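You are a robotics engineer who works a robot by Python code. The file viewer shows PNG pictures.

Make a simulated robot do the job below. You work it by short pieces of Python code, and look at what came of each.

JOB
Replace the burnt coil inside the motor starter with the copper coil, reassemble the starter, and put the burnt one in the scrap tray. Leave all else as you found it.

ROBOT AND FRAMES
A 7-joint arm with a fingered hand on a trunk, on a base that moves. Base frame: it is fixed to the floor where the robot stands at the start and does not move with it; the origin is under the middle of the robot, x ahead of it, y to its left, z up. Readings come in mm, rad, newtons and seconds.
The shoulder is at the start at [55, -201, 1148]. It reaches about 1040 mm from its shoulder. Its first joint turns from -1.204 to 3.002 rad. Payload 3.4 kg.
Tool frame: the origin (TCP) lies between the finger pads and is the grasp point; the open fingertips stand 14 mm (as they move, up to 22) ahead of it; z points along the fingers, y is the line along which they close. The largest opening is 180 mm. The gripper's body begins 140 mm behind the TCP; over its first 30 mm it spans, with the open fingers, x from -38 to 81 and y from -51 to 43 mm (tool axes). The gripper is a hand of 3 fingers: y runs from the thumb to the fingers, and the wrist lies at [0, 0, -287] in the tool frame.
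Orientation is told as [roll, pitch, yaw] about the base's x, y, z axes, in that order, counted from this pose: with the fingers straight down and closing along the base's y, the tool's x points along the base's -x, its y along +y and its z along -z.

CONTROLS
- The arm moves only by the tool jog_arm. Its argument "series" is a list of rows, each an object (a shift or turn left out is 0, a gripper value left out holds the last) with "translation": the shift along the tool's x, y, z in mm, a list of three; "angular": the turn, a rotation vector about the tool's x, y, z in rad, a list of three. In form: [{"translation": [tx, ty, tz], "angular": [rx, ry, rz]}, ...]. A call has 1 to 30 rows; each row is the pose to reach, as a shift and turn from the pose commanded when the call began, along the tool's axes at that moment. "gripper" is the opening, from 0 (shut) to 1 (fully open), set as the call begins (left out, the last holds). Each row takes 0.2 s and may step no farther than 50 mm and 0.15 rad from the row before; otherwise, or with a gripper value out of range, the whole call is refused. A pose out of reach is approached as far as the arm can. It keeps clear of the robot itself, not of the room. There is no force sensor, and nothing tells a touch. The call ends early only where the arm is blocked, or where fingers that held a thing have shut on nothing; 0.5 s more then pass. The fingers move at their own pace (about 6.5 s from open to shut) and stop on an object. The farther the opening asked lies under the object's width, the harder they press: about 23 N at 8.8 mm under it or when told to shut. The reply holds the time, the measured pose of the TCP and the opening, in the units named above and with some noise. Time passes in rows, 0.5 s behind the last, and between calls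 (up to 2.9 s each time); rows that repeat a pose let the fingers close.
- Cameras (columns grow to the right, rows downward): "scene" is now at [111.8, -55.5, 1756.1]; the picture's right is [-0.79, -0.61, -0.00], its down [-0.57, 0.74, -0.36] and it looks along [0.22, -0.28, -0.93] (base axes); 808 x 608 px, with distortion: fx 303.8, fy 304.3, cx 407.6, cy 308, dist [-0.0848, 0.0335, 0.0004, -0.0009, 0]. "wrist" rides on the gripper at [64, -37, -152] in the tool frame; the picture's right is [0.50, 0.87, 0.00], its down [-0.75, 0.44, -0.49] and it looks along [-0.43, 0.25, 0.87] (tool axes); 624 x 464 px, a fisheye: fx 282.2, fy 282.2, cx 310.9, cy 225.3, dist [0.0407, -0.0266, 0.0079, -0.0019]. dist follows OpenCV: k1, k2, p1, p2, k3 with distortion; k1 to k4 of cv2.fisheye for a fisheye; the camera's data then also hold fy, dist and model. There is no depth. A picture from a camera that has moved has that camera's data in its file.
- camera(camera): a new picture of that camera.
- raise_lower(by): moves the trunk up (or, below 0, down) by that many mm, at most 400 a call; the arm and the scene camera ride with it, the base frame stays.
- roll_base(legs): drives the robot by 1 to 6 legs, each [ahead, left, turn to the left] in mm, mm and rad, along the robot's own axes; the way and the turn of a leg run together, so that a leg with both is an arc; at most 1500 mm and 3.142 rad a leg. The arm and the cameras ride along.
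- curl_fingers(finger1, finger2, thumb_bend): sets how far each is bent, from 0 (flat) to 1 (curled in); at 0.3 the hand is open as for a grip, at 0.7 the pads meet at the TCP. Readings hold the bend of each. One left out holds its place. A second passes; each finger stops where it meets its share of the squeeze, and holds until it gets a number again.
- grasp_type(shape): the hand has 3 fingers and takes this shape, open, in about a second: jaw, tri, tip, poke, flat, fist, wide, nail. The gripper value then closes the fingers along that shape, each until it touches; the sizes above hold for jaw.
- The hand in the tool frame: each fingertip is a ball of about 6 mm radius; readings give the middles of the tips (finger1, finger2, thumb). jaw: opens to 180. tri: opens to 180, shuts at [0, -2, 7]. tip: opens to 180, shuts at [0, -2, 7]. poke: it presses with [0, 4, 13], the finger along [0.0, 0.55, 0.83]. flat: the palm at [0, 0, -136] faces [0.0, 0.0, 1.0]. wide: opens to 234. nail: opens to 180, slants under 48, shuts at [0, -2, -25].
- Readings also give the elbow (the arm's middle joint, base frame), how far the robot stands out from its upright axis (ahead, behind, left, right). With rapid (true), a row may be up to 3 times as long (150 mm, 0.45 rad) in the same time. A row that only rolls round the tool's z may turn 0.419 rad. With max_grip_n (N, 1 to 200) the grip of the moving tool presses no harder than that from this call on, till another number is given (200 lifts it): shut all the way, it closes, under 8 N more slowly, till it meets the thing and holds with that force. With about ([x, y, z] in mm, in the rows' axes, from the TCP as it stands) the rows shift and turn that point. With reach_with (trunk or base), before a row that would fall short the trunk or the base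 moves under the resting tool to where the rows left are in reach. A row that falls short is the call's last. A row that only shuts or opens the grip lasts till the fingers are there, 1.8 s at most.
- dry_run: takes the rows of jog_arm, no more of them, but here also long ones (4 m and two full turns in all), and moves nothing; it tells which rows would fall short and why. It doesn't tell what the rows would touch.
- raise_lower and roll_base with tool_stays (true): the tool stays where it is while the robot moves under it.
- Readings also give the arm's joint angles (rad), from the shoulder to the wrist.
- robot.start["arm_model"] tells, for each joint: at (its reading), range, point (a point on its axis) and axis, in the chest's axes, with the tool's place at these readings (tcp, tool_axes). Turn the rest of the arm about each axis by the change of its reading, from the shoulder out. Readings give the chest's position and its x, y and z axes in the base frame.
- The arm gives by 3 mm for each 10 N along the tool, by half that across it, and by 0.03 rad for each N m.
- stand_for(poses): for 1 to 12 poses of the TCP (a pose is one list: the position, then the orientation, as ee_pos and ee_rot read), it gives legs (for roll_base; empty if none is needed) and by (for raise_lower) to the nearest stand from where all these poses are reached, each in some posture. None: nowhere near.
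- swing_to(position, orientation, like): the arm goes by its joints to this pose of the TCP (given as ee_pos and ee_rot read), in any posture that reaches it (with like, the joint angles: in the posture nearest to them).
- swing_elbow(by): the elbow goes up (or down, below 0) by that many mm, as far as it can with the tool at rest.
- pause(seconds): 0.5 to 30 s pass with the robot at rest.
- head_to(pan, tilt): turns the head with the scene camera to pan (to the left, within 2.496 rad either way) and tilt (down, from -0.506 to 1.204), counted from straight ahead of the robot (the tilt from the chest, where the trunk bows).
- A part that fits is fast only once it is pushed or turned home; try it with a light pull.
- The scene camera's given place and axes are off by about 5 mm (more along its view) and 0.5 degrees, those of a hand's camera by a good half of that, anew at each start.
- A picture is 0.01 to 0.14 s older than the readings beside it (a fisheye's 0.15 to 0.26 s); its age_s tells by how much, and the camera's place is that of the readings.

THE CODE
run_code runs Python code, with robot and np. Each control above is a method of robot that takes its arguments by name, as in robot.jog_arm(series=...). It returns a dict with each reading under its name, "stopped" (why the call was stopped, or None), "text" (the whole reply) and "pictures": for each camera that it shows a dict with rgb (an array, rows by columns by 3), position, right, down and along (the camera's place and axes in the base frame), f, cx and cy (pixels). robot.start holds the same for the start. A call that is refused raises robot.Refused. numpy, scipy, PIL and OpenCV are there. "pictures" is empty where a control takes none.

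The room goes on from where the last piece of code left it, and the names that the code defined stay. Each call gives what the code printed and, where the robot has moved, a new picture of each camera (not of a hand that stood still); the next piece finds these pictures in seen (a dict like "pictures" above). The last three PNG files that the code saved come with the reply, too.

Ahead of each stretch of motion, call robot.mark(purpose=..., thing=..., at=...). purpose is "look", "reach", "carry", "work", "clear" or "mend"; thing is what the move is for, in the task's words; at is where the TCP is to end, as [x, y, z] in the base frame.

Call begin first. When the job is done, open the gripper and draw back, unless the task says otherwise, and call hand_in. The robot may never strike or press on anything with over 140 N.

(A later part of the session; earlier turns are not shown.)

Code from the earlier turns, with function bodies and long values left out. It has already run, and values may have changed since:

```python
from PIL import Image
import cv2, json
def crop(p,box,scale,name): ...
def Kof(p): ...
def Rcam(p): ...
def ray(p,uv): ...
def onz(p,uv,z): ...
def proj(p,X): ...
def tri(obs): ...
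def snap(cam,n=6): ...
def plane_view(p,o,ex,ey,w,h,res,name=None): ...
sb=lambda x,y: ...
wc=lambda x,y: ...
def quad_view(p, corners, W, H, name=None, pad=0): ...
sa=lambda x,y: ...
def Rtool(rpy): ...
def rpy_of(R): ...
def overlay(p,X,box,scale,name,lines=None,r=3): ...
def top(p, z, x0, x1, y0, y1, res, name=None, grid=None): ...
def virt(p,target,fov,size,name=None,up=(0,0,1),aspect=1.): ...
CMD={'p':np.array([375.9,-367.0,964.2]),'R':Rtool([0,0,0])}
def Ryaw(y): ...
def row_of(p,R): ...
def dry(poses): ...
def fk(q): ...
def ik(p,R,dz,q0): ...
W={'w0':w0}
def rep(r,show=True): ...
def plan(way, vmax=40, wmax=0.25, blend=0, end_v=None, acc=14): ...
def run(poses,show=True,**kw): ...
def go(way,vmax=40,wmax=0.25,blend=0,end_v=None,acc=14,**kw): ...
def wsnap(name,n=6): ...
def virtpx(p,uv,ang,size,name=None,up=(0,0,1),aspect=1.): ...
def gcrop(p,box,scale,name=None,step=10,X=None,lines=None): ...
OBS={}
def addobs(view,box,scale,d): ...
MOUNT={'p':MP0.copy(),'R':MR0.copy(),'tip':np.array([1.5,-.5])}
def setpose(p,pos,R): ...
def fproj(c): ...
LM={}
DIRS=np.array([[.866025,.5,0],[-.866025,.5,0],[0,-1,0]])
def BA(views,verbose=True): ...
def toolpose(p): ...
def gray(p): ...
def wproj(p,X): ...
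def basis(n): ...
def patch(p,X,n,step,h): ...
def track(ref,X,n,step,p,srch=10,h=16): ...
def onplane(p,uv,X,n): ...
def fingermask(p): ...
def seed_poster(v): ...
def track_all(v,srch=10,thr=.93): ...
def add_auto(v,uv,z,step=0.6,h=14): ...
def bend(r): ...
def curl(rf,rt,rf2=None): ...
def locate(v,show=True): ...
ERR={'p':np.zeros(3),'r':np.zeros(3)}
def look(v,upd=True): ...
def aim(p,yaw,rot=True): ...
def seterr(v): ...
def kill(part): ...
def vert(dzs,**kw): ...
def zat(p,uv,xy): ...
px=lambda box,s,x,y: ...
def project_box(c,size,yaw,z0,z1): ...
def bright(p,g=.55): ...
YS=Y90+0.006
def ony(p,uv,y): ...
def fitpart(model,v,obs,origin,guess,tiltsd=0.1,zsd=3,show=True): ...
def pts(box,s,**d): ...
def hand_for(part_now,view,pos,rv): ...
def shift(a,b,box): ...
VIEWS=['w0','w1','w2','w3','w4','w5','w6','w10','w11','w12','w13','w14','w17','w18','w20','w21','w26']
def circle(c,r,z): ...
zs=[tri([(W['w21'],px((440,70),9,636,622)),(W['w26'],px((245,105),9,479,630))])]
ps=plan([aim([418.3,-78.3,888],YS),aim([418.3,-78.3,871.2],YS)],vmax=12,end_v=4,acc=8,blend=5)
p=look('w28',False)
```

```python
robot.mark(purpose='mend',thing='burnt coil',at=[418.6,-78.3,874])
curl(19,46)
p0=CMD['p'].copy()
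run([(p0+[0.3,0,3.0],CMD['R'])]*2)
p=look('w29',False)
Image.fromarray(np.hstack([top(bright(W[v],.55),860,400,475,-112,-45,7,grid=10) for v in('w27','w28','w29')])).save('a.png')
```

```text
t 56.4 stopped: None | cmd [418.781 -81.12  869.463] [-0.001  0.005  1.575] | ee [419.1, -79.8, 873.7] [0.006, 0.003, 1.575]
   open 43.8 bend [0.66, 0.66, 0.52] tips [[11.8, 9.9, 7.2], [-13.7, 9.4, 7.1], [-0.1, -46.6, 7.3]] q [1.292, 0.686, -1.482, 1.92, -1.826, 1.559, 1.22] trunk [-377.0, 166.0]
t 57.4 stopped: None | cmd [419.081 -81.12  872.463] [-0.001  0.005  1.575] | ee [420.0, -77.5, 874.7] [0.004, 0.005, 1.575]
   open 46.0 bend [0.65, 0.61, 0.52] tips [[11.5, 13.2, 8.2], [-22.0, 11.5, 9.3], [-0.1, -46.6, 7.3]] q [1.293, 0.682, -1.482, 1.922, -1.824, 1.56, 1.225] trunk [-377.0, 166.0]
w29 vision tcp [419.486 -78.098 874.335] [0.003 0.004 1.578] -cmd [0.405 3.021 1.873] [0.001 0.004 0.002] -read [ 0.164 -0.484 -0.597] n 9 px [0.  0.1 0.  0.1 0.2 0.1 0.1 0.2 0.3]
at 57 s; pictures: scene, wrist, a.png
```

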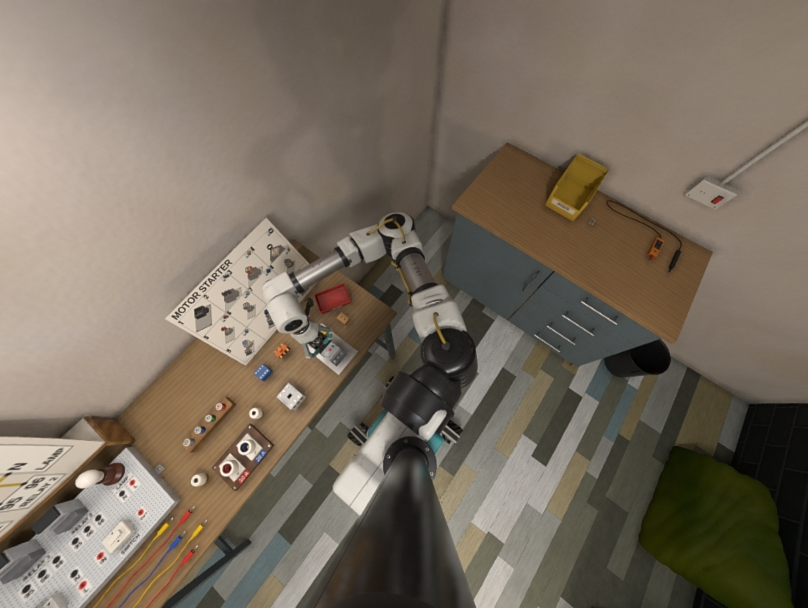

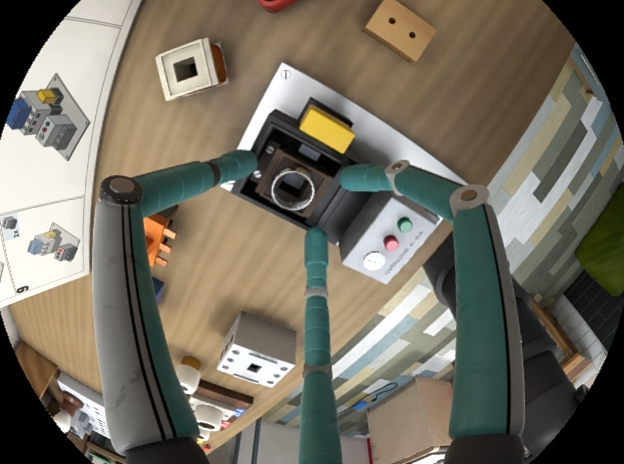

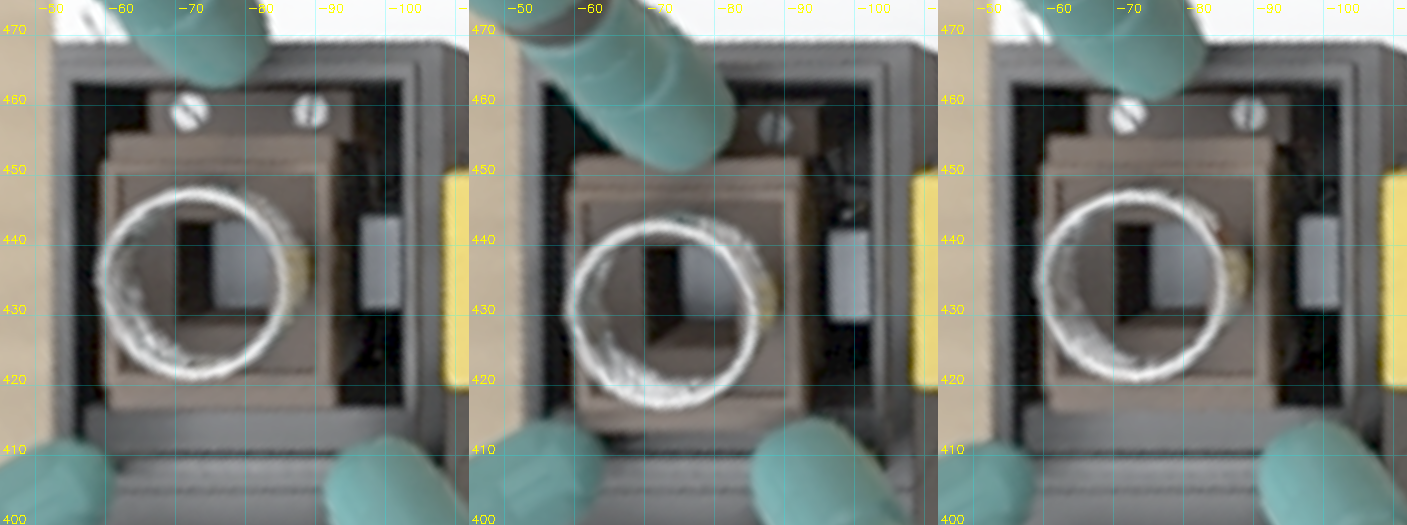

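```python
p0=CMD['p'].copy()
run([(p0+[0,0,1.0],CMD['R'])]*2)
p=look('w30',False)
Image.fromarray(np.hstack([gcrop(bright(W[v],.6),(230,130,390,260),4) for v in('w29','w30')])).save('a.png')
```

```text
t 58.1 stopped: None | cmd [419.081 -81.12  873.463] [-0.001  0.005  1.575] | ee [419.4, -78.9, 875.7] [0.004, 0.005, 1.575]
   open 45.0 bend [0.64, 0.65, 0.52] tips [[17.2, 9.5, 7.6], [-15.9, 8.9, 7.1], [-0.1, -46.6, 7.3]] q [1.295, 0.686, -1.48, 1.925, -1.824, 1.562, 1.225] trunk [-377.0, 166.0]
w30 vision tcp [418.999 -78.553 874.376] [0.004 0.003 1.578] -cmd [-0.081  2.566  0.913] [0.002 0.005 0.003] -read [ 0.162 -0.044 -1.738] n 8 px [0.  0.1 0.  0.1 0.2 0.  0.1 0.4]
at 58 s; pictures: scene, wrist, a.png
```

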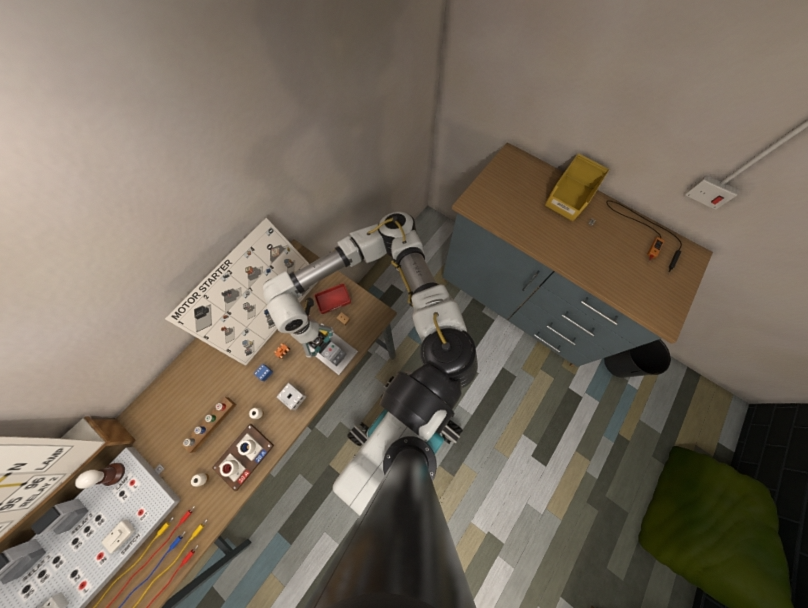

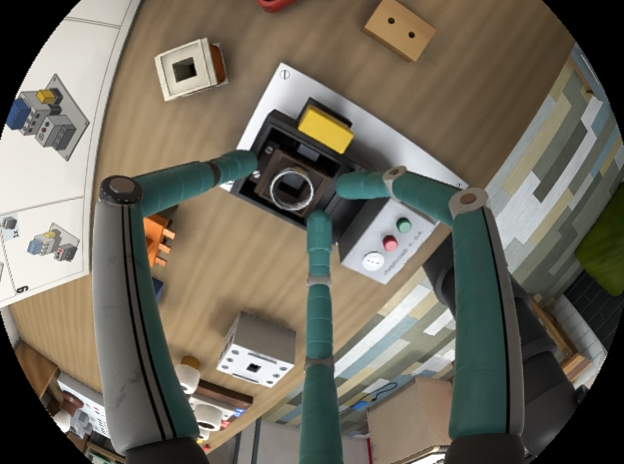

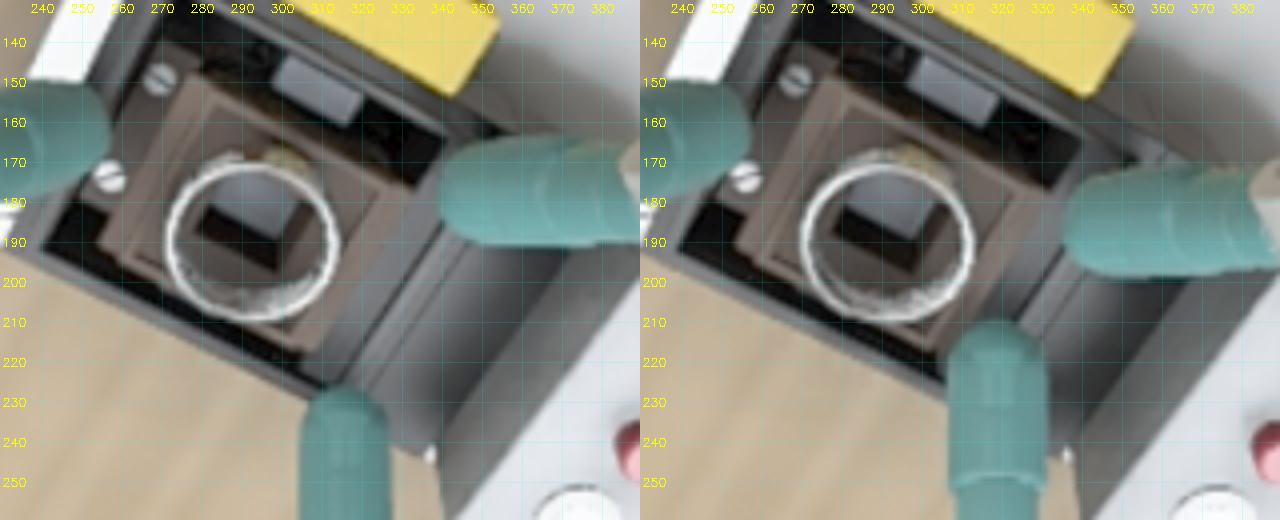

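```python
rep(robot.pause(seconds=0.5))
p=look('w31',False)
def tipsw(p):
    t,Rt=toolpose(p); return t+(p['tips']+DIRS*MOUNT['tip'][0]+[0,0,MOUNT['tip'][1]])@Rt.T
Image.fromarray(np.hstack([gcrop(bright(W[v],.6),(230,130,390,260),4,X=tipsw(W[v])) for v in('w30','w31')])).save('a.png')
print(tipsw(p))
```

```text
t 58.6 stopped: None | cmd [419.081 -81.12  873.463] [-0.001  0.005  1.575] | ee [419.5, -78.9, 875.8] [0.004, 0.005, 1.575]
   open 45.0 bend [0.64, 0.64, 0.52] tips [[17.2, 9.5, 7.6], [-16.8, 9.0, 6.7], [-0.1, -46.6, 7.3]] q [1.295, 0.686, -1.48, 1.925, -1.824, 1.562, 1.225] trunk [-377.0, 166.0]
w31 vision tcp [418.887 -78.599 875.087] [0.003 0.003 1.578] -cmd [-0.194  2.52   1.624] [0.002 0.004 0.003] -read [-0.044 -0.081 -1.175] n 8 px [0.  0.1 0.  0.1 0.2 0.  0.  0.3]
[[408.697 -97.278 868.458]
 [408.937 -60.498 869.26 ]
 [467.065 -78.172 868.514]]
at 59 s; pictures: scene, wrist, a.png
```

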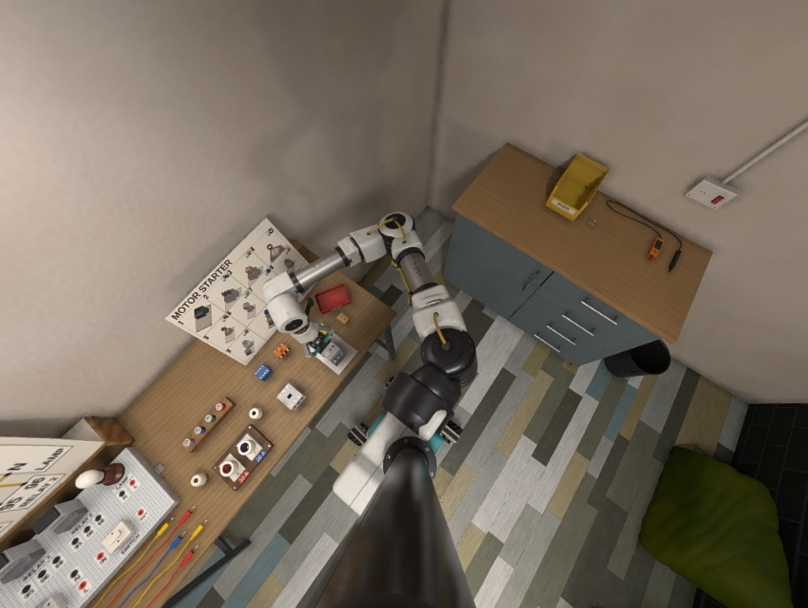

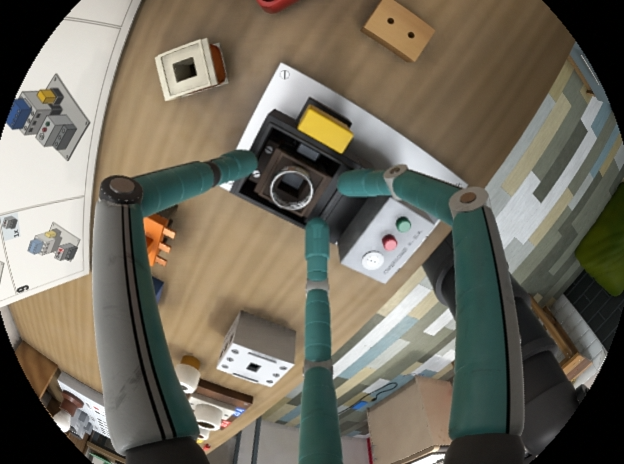

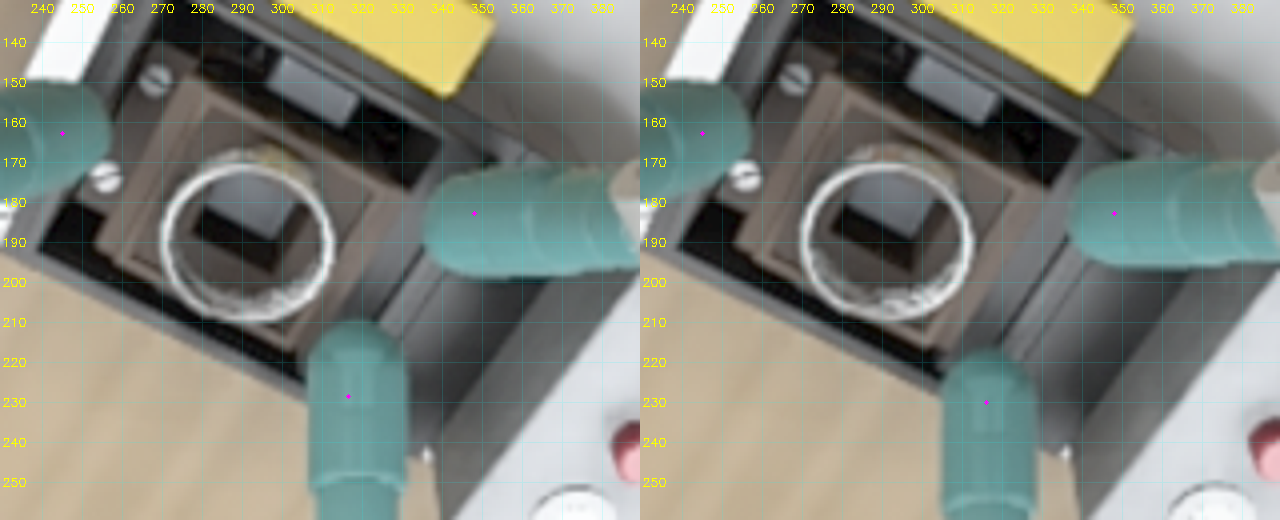

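```python
robot.mark(purpose='reach',thing='burnt coil',at=[417.9,-78.3,874])
p0=CMD['p'].copy()
run([(p0+[-1.0,0.3,-1.1],CMD['R'])])
curl(9,35)
p=look('w32',False)
print(tipsw(p))
Image.fromarray(np.hstack([gcrop(bright(W[v],.6),(230,130,390,260),4.5,X=tipsw(W[v])) for v in('w31','w32')])).save('a.png')
```

```text
t 59.1 stopped: None | cmd [418.081 -80.82  872.363] [-0.001  0.005  1.575] | ee [419.6, -79.4, 875.7] [0.004, 0.005, 1.575]
   open 45.0 bend [0.64, 0.64, 0.52] tips [[17.2, 9.5, 7.6], [-16.8, 9.0, 6.7], [-0.1, -46.6, 7.3]] q [1.293, 0.684, -1.482, 1.925, -1.826, 1.562, 1.227] trunk [-377.0, 166.0]
t 60.3 stopped: None | cmd [418.081 -80.82  872.363] [-0.001  0.005  1.575] | ee [418.5, -77.8, 876.7] [-0.004, 0.001, 1.576]
   open 25.6 bend [0.69, 0.68, 0.56] tips [[9.3, 5.3, 6.9], [-8.9, 5.1, 6.4], [-0.8, -34.5, 5.5]] q [1.295, 0.686, -1.48, 1.93, -1.829, 1.56, 1.23] trunk [-377.0, 166.0]
w32 vision tcp [419.086 -77.398 876.215] [-0.005  0.001  1.578] -cmd [1.005 3.422 3.852] [ 0.004 -0.004  0.002] -read [ 0.68   0.363 -0.309] n 10 px [0.1 0.  0.1 0.1 0.  0.1 0.2 0.1 0.2 0.2]
[[413.088 -88.133 870.184]
 [413.143 -67.157 870.662]
 [455.204 -76.359 871.785]]
at 60 s; pictures: scene, wrist, a.png
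```

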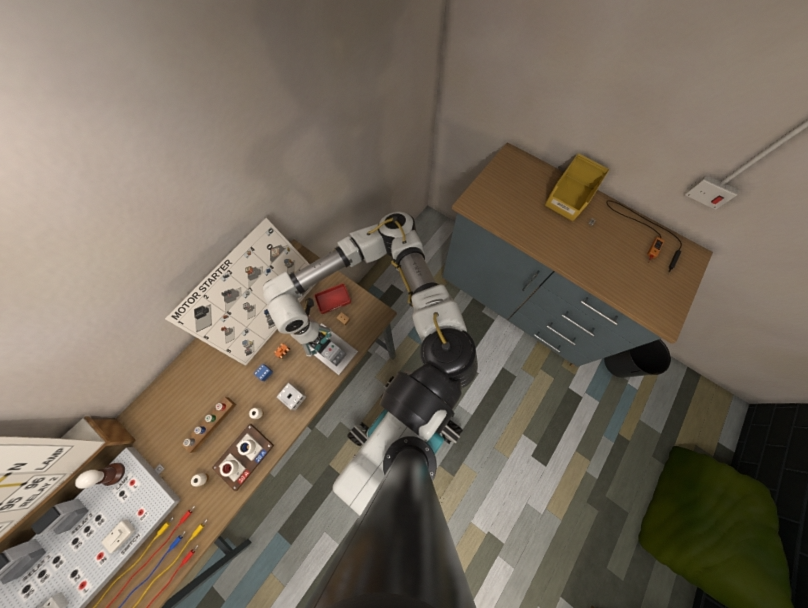

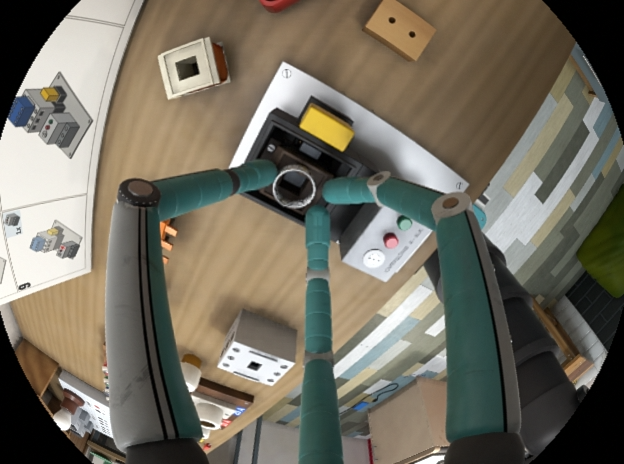

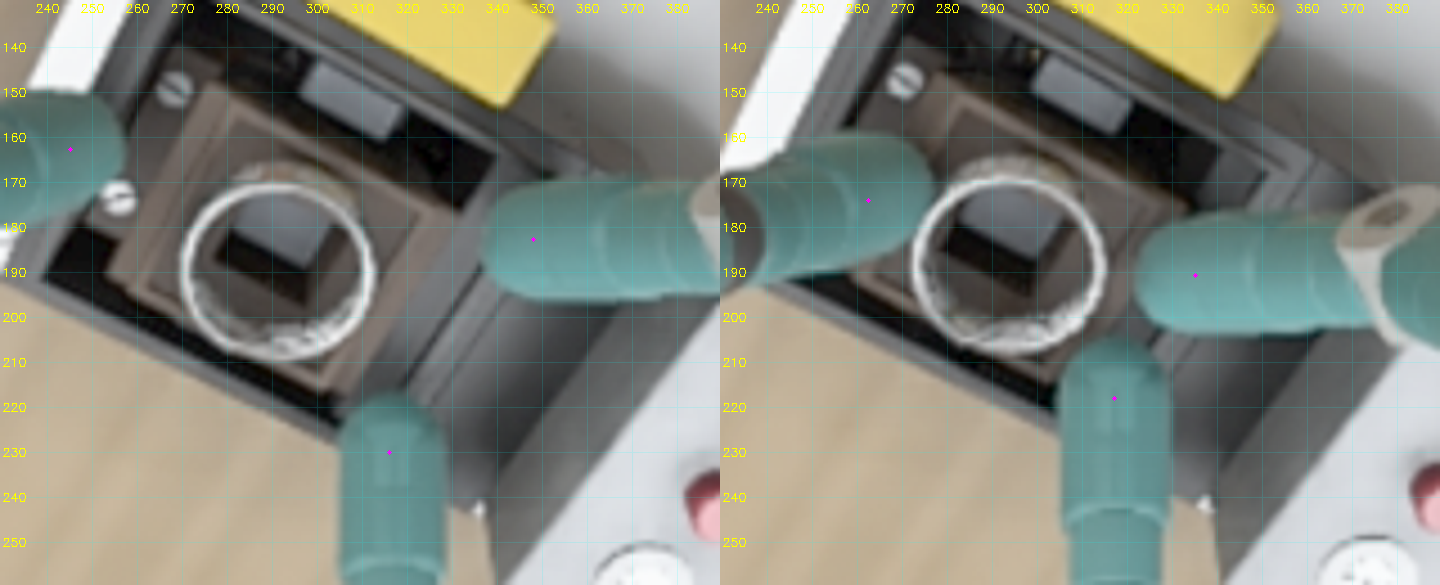

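```python
ERR['p']=np.array([-0.3,2.7,1.7]); ERR['r']=np.array([.004,0.002,0.002])
robot.mark(purpose='mend',thing='burnt coil',at=[433,-78.3,903])
go([(CMD['p']+[0.5,0,20],CMD['R']),aim([433,-78.3,903],YS)],vmax=14,acc=6,end_v=10,blend=4)
rep(robot.grasp_type(shape='nail'))
r=vert([0]*22,gripper=0.26)
p=look('w33')
print(tipsw(p))
gcrop(bright(p,.6),(200,100,440,330),4.5,'a.png',X=tipsw(p));
```

```text
t 61.8 stopped: None | cmd [433.3 -81.  901.3] [-0.002  0.004  1.575] | ee [434.6, -79.7, 903.9] [0.003, 0.002, 1.577]
   open 27.9 bend [0.68, 0.68, 0.57] tips [[10.1, 5.5, 7.9], [-9.2, 6.0, 8.7], [0.6, -35.7, 8.1]] q [1.347, 0.681, -1.468, 1.899, -1.772, 1.585, 1.203] trunk [-377.0, 166.0]
t 62.7 stopped: None | cmd [433.3 -81.  901.3] [-0.002  0.004  1.575] | ee [434.7, -79.6, 903.9] [0.001, 0.002, 1.577]
   open 178.4 bend [0.3, 0.3, 0.3] tips [[83.0, 47.7, 5.6], [-83.8, 49.1, 7.8], [0.0, -96.1, 7.5]] q [1.347, 0.681, -1.468, 1.899, -1.772, 1.585, 1.203] trunk [-377.0, 166.0]
t 69.1 stopped: None | cmd [433.3 -81.  901.3] [-0.002  0.004  1.575] | ee [434.7, -79.6, 903.9] [0.001, 0.002, 1.577]
   open 47.3 bend [0.64, 0.64, 0.48] tips [[26.2, 14.9, -25.0], [-25.5, 14.7, -25.1], [-0.3, -28.6, -24.8]] q [1.347, 0.681, -1.468, 1.899, -1.772, 1.585, 1.203] trunk [-377.0, 166.0]
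w33 vision tcp [433.596 -78.543 902.251] [0.002 0.001 1.578] -cmd [0.296 2.457 0.951] [0.003 0.004 0.003] -read [-0.419  0.857 -1.014] n 9 px [0.  0.1 0.  1.  0.  0.1 0.2 0.1 0.1]
[[ 418.147 -106.204  928.211]
 [ 417.96   -51.729  928.233]
 [ 463.85   -77.991  927.873]]
at 69 s; pictures: scene, wrist, a.png
```

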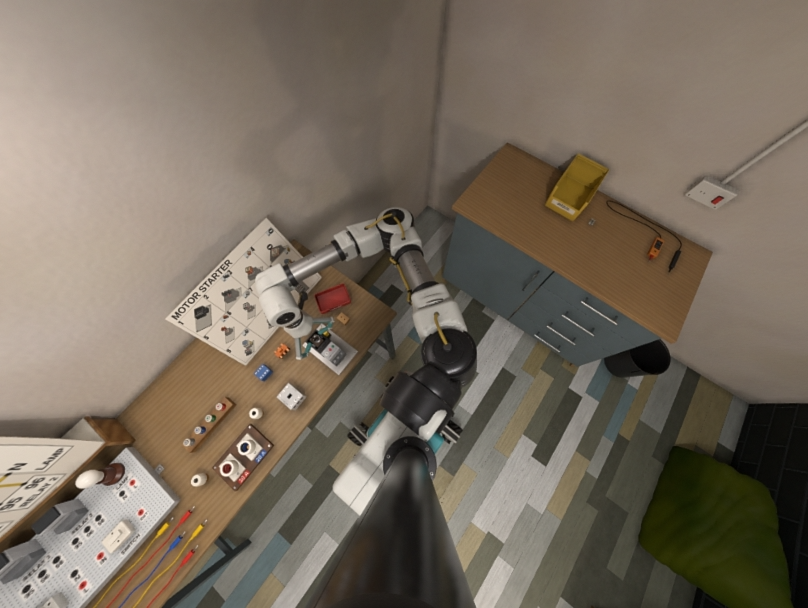

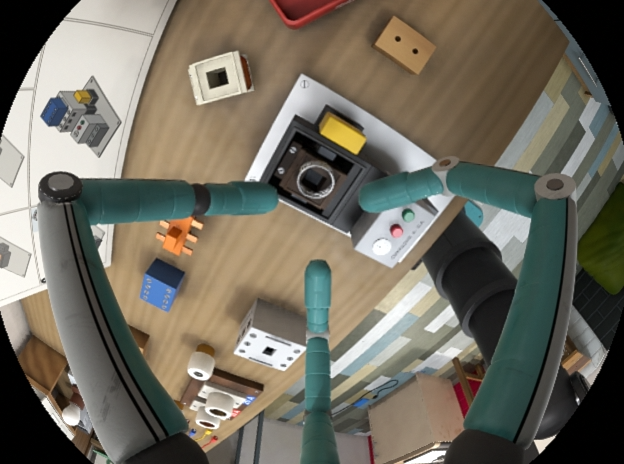

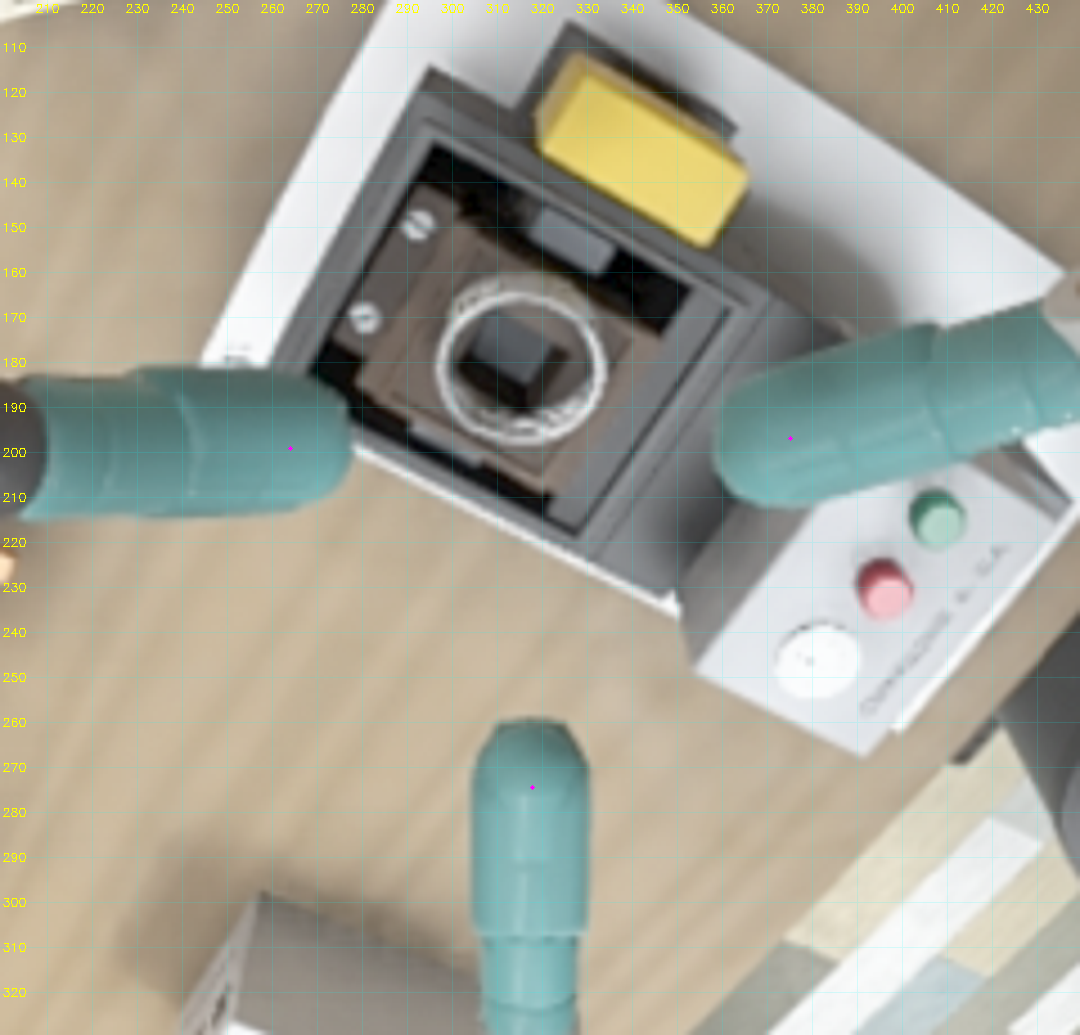

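```python
p=W['w33']; t,Rt=toolpose(p)
for uv in((264,198),(240,198),(202,199),(130,202),(88,202),(278.5,196)):
    print(uv,(onplane(p,uv,t,Rt[:,0])-t)@Rt)
def rect(cx,cy,a,b,z,yaw=0.007): return project_box((cx,cy),(a,b),yaw,z,z)[0]
def topl(p,z,x0,x1,y0,y1,res,lines,grid=10):
    im=top(p,z,x0,x1,y0,y1,res,None,grid)
    for L in lines:
        L=np.array(L); Q=p['position']+(L-p['position'])*((z-p['position'][2])/(L[:,2]-p['position'][2]))[:,None]
        cv2.polylines(im,[np.round(np.c_[(y1-Q[:,1])*res,(x1-Q[:,0])*res]*8).astype(np.int32)],False,(0,255,0),1,cv2.LINE_AA,3)
    return im
L=[rect(436.4,-78.2,38.3,31,864.3),rect(436.4,-78.2,27,27,866),circle((436.4,-78.2),12.4,875)]
Image.fromarray(np.hstack([topl(bright(W[v],.55),865,405,470,-112,-45,10,L) for v in('w27','w33')])).save('a.png')
s=snap('scene',6); virt(s,[433,-78,925],260,1000,'b.png');
```

```text
(264, 198) [  0.    -30.433 -25.255]
(240, 198) [ -0.    -40.561 -36.531]
(202, 199) [  0.    -53.721 -51.926]
(130, 202) [ -0.    -73.183 -74.83 ]
(88, 202) [ -0.    -83.575 -85.184]
(278.5, 196) [  0.    -23.715 -15.105]
at 69 s; pictures: a.png, b.png
```

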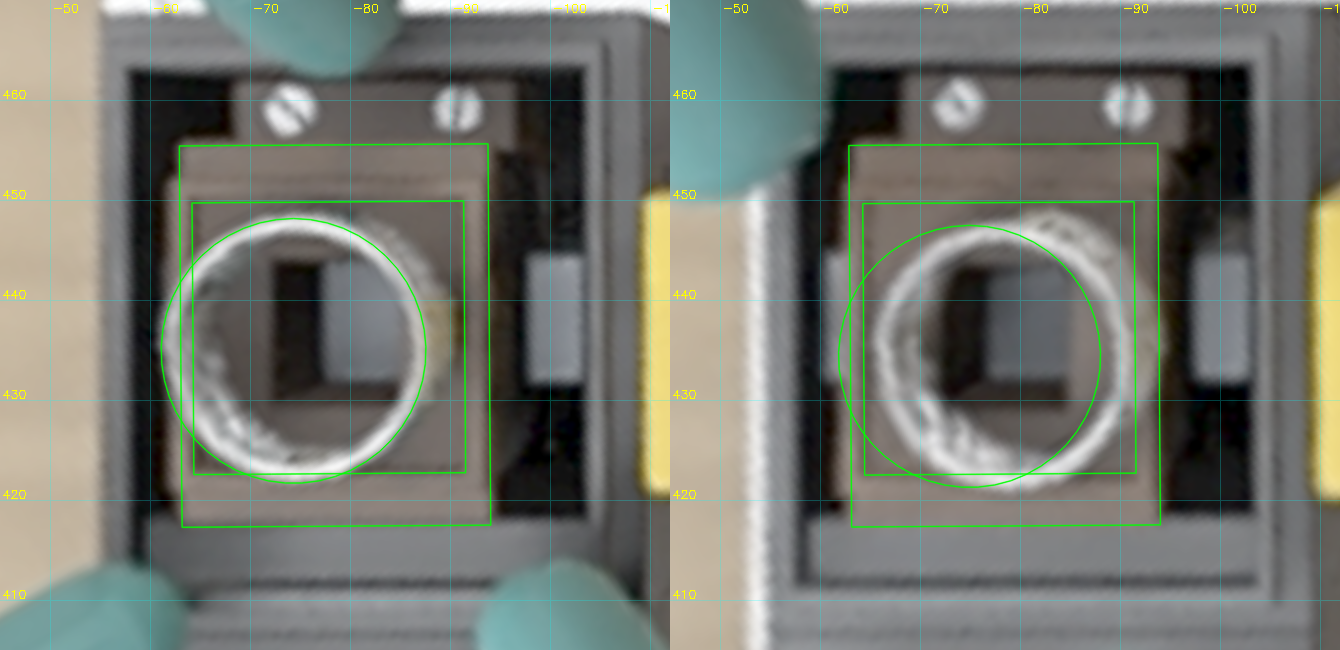

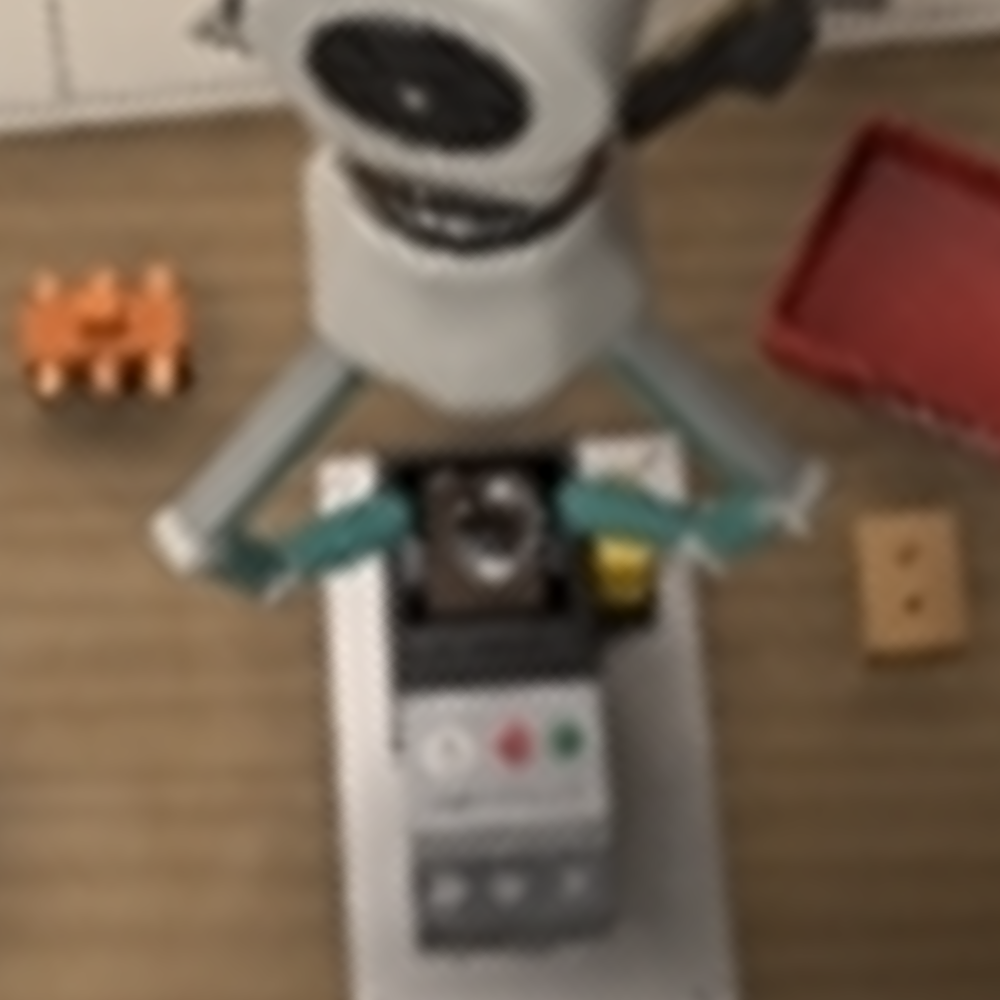

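```python
Y60=np.radians(60)+0.006
ERR['p']=np.array([0.1,2.6,1.4])
robot.mark(purpose='reach',thing='spring of the motor starter',at=[436.5,-81.8,849.6])
ps=plan([aim([436.5,-81.8,868],Y60),aim([436.5,-81.8,849.6],Y60)],vmax=14,wmax=0.14,end_v=4,acc=8,blend=5)
run(ps+ps[-1:],gripper=0.19)
p=look('w34')
print(tipsw(p))
Image.fromarray(np.hstack([gcrop(bright(p,.6),(250,140,390,280),5,X=tipsw(p)),topl(bright(p,.55),875,400,470,-116,-46,10,[circle((436.5,-81.8),12.4,876)])])).save('a.png')
```

```text
t 71.1 stopped: None | cmd [436.4 -84.4 848.2] [-0.005  0.     1.05 ] | ee [437.1, -81.5, 851.9] [0.0, -0.001, 1.052]
   open 34.3 bend [0.68, 0.68, 0.48] tips [[20.5, 12.0, -24.8], [-20.3, 11.8, -24.1], [0.2, -22.7, -25.1]] q [1.241, 0.681, -1.464, 1.859, -1.871, 1.536, 1.688] trunk [-377.0, 166.0]
w34 vision tcp [436.609 -81.723 850.795] [-0.001 -0.     1.054] -cmd [0.209 2.677 2.595] [0.002 0.003 0.004] -read [-0.293 -0.902 -0.738] n 5 px [0.2 0.1 0.4 0.1 0.3]
[[414.631 -94.422 876.456]
 [436.331 -56.634 875.775]
 [457.604 -93.894 876.815]]
at 71 s; pictures: scene, wrist, a.png
```

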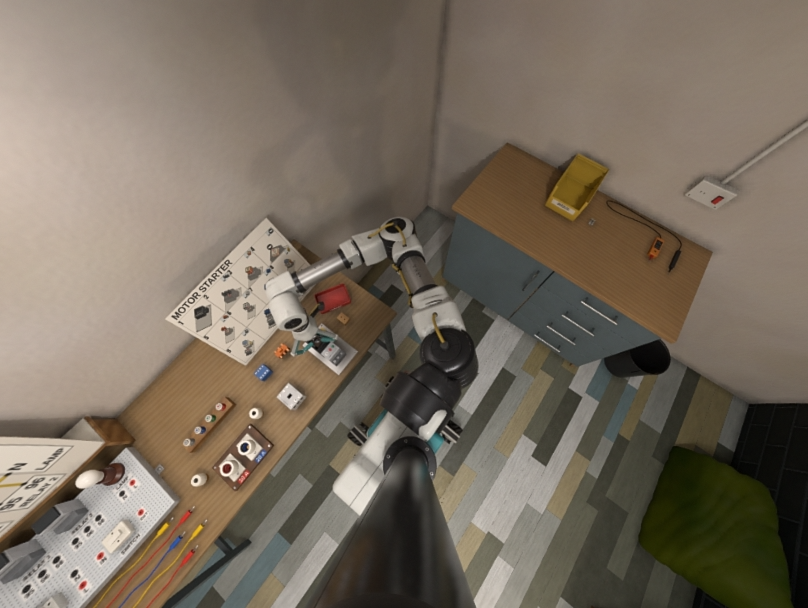

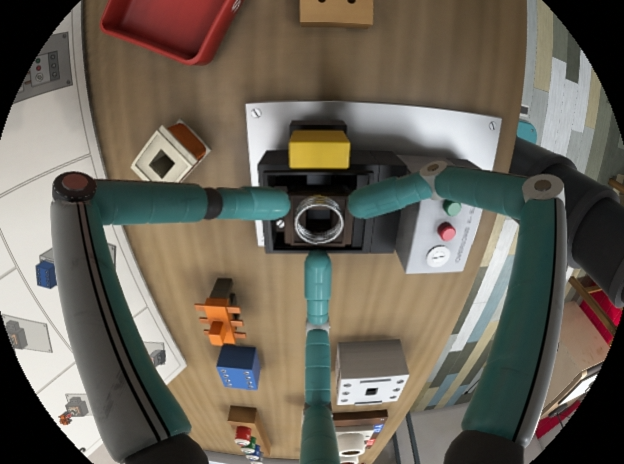

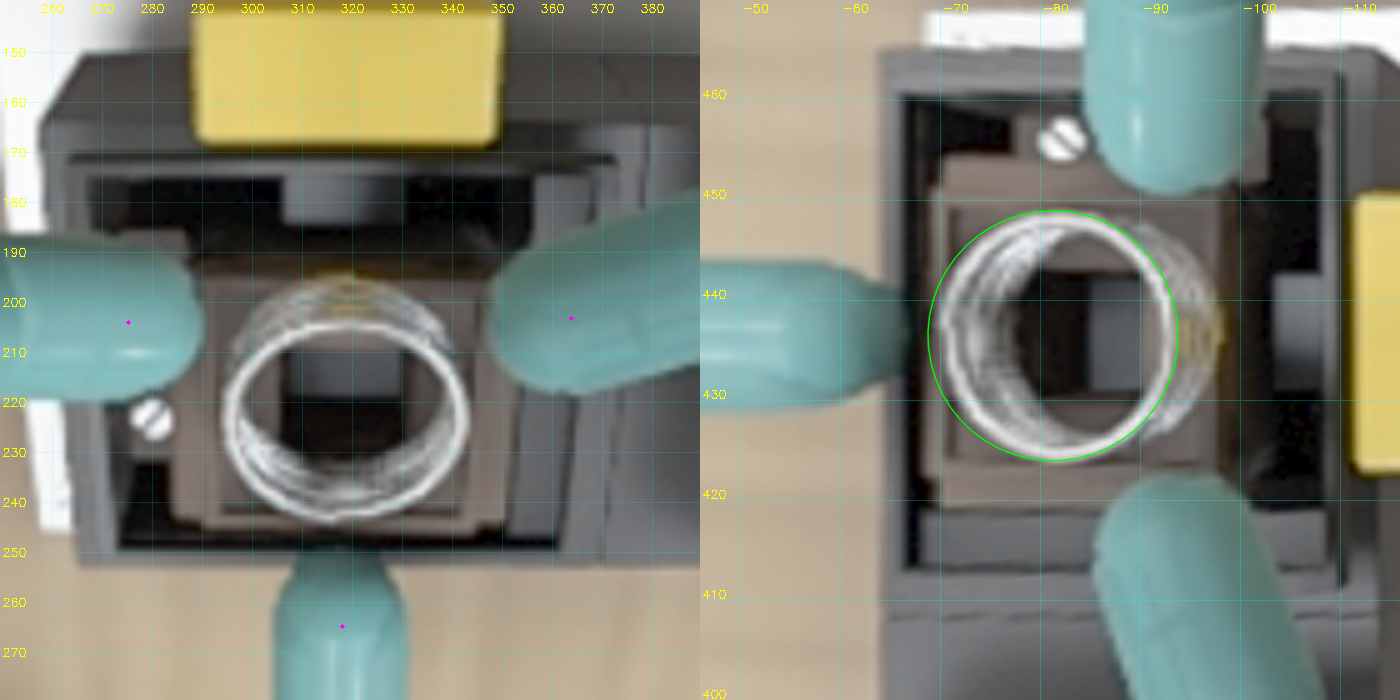

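```python
p0=CMD['p'].copy()
run([(p0+[0,-0.4,-1.0],CMD['R'])]*2,gripper=0.0,max_grip_n=6)
p=look('w35',False)
gcrop(bright(p,.6),(250,140,390,280),6,'a.png',X=tipsw(p));
```

```text
t 72.0 stopped: None | cmd [436.4 -84.8 847.2] [-0.005  0.     1.05 ] | ee [436.8, -82.6, 849.6] [0.0, -0.001, 1.052]
   open 22.5 bend [0.71, 0.71, 0.48] tips [[15.1, 9.0, -26.4], [-15.1, 8.9, -25.4], [0.3, -16.2, -25.5]] q [1.239, 0.682, -1.464, 1.859, -1.873, 1.534, 1.686] trunk [-377.0, 166.0]
w35 vision tcp [436.8   -82.001 848.644] [-0.002 -0.001  1.056] -cmd [0.4   2.799 1.444] [0.003 0.002 0.006] -read [ 0.044 -0.028 -0.888] n 6 px [0.9 0.3 0.2 0.5 0.1 0.3]
at 72 s; pictures: scene, wrist, a.png
```

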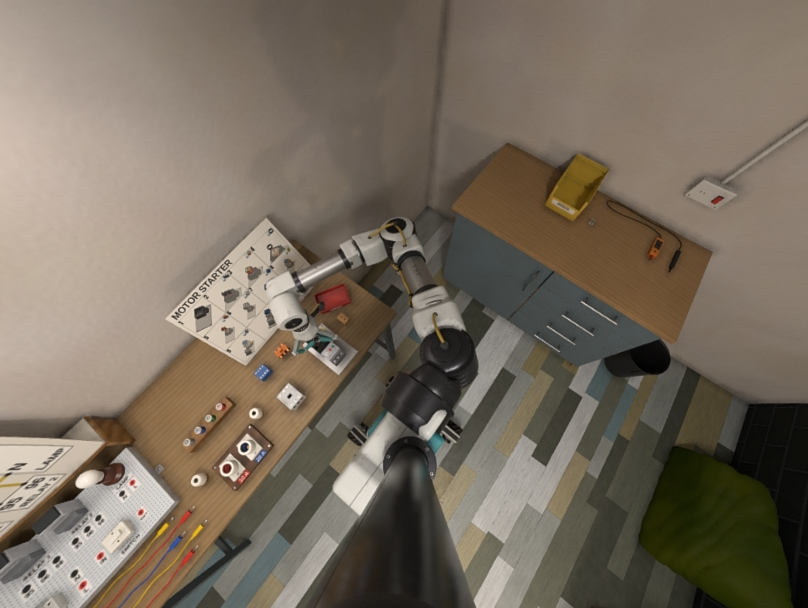

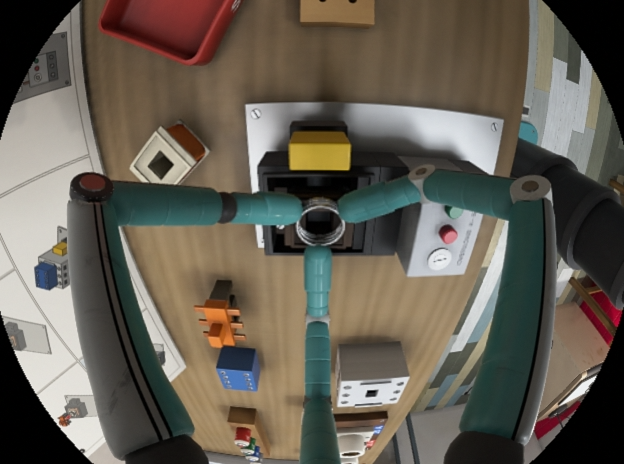

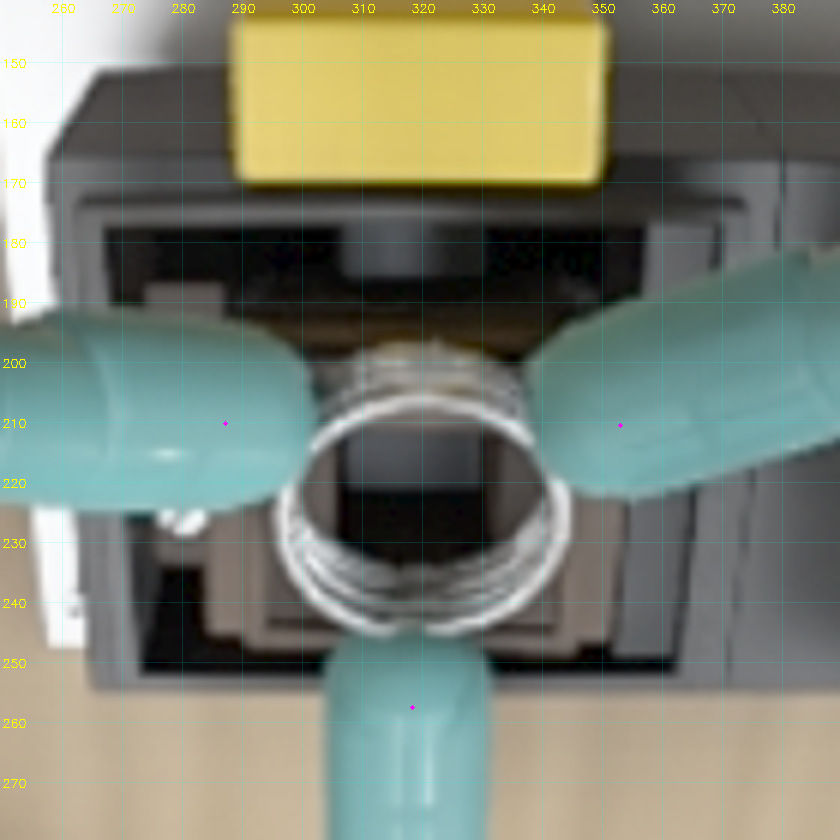

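```python
robot.mark(purpose='carry',thing='spring of the motor starter',at=[420,12,803])
p0=CMD['p'].copy()
run([(p0+d,CMD['R']) for d in([0,0,3],[0,1,9],[-1,6,15])])
p=look('w36',False)
Image.fromarray(np.hstack([gcrop(bright(W[v],.6),(260,160,380,280),6,X=tipsw(W[v])) for v in('w35','w36')])).save('a.png')
```

```text
t 73.1 stopped: None | cmd [435.4 -78.8 862.2] [-0.005  0.     1.05 ] | ee [435.7, -76.3, 865.0] [-0.002, -0.001, 1.052]
   open 22.3 bend [0.71, 0.71, 0.48] tips [[15.1, 9.0, -26.4], [-15.4, 8.6, -25.6], [0.3, -16.2, -25.5]] q [1.257, 0.67, -1.452, 1.869, -1.855, 1.559, 1.703] trunk [-377.0, 166.0]
w36 vision tcp [435.95  -77.314 861.156] [-0.003 -0.001  1.055] -cmd [ 0.55   1.486 -1.044] [0.002 0.001 0.005] -read [-0.067 -1.21  -3.112] n 6 px [0.1 0.2 0.2 0.1 0.2 0.4]
at 73 s; pictures: scene, wrist, a.png
```

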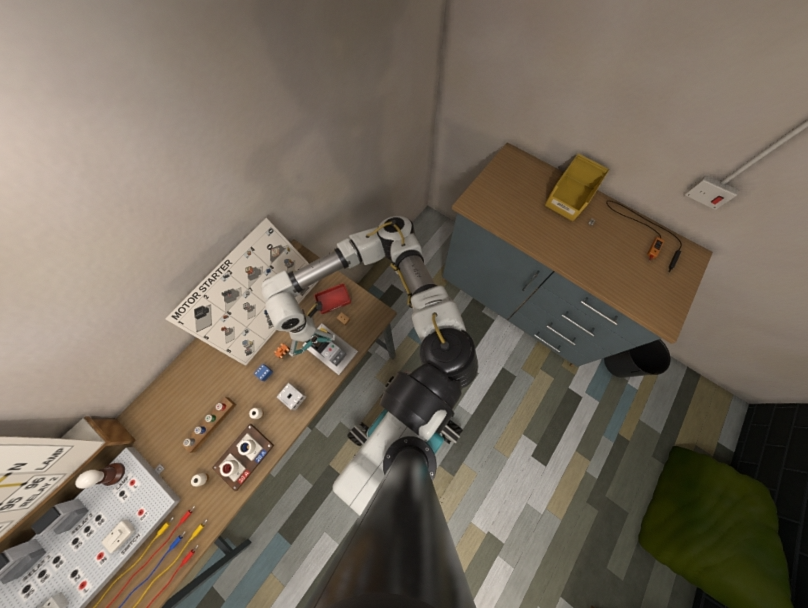

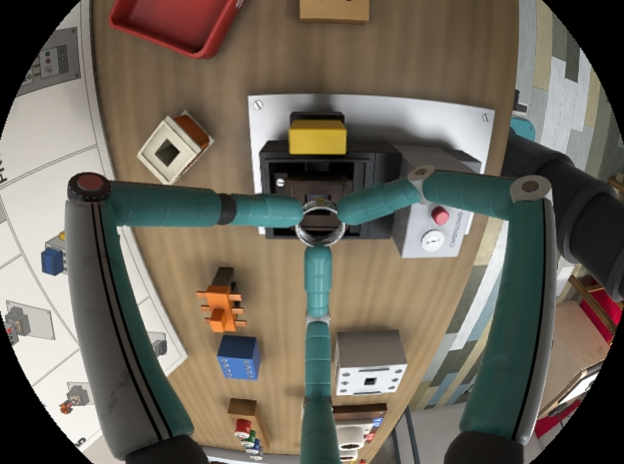

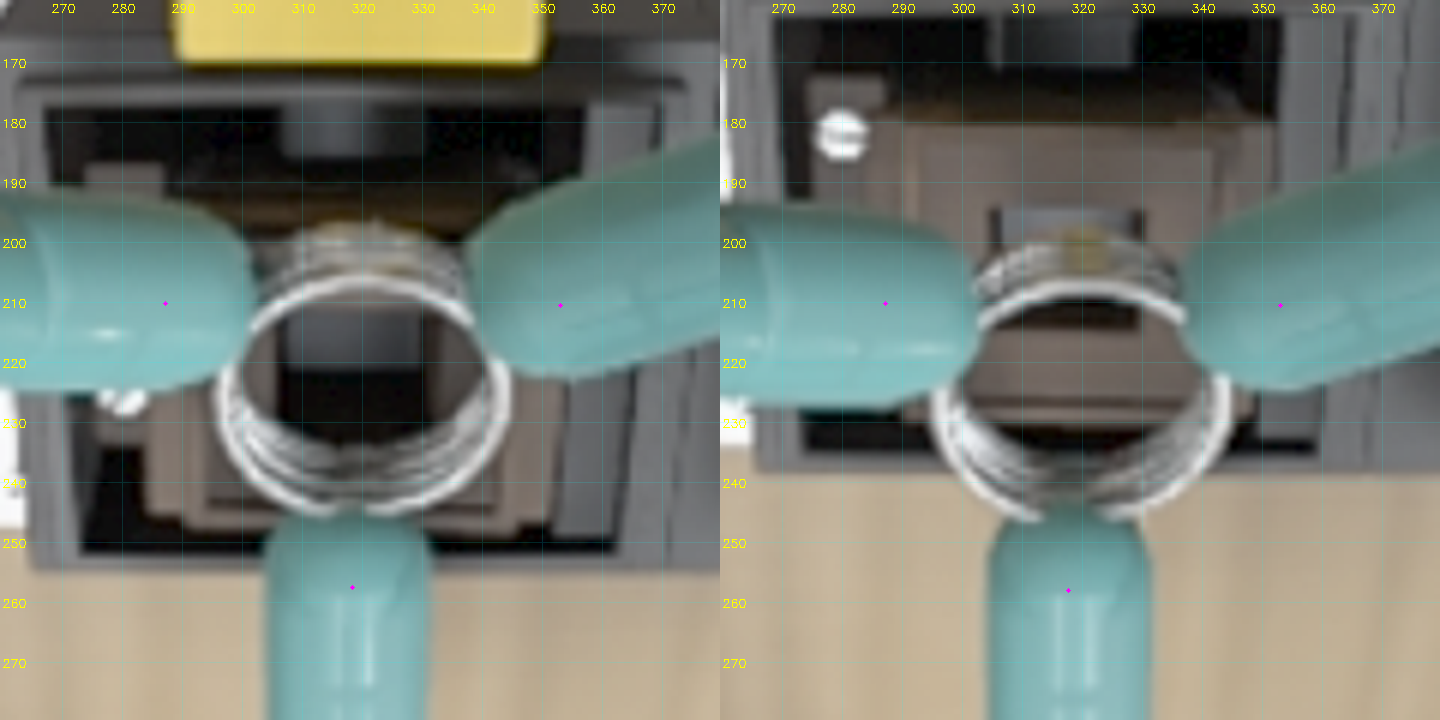

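```python
ERR['p']=np.array([0.3,2.8,1.4]); ERR['r']=np.array([.003,0.002,0.004])
ps=plan([aim([432,-20,868],Y60),aim([430,18,850],Y60),aim([430,18,804],Y60)],vmax=25,end_v=5,acc=10,blend=20)
run(ps+ps[-1:])
p=look('w37',False)
print([shift('w36','w37',bx) for bx in((293,228,312,250),(326,228,348,250))])
Image.fromarray(np.hstack([gcrop(bright(W[v],.6),(260,160,380,280),6,X=tipsw(W[v])) for v in('w36','w37')])).save('a.png')
```

```text
t 75.7 stopped: None | cmd [429.7  15.2 802.6] [-0.003  0.002  1.049] | ee [429.9, 18.7, 806.1] [0.0, -0.001, 1.052]
   open 22.2 bend [0.71, 0.71, 0.48] tips [[14.5, 7.8, -25.6], [-14.3, 9.3, -25.5], [0.3, -16.2, -25.5]] q [1.194, 0.421, -1.52, 1.705, -1.953, 1.508, 1.806] trunk [-377.0, 166.0]
w37 vision tcp [429.945  19.514 804.893] [-0.002  0.001  1.057] -cmd [0.245 4.314 2.293] [0.001 0.001 0.008] -read [-0.022  0.557 -0.98 ] n 3 px [0.4 0.1 0.1]
[(array([ 0.6 , -0.05]), 0.696), (array([ 0.87, -1.29]), 0.701)]
at 76 s; pictures: scene, wrist, a.png
```

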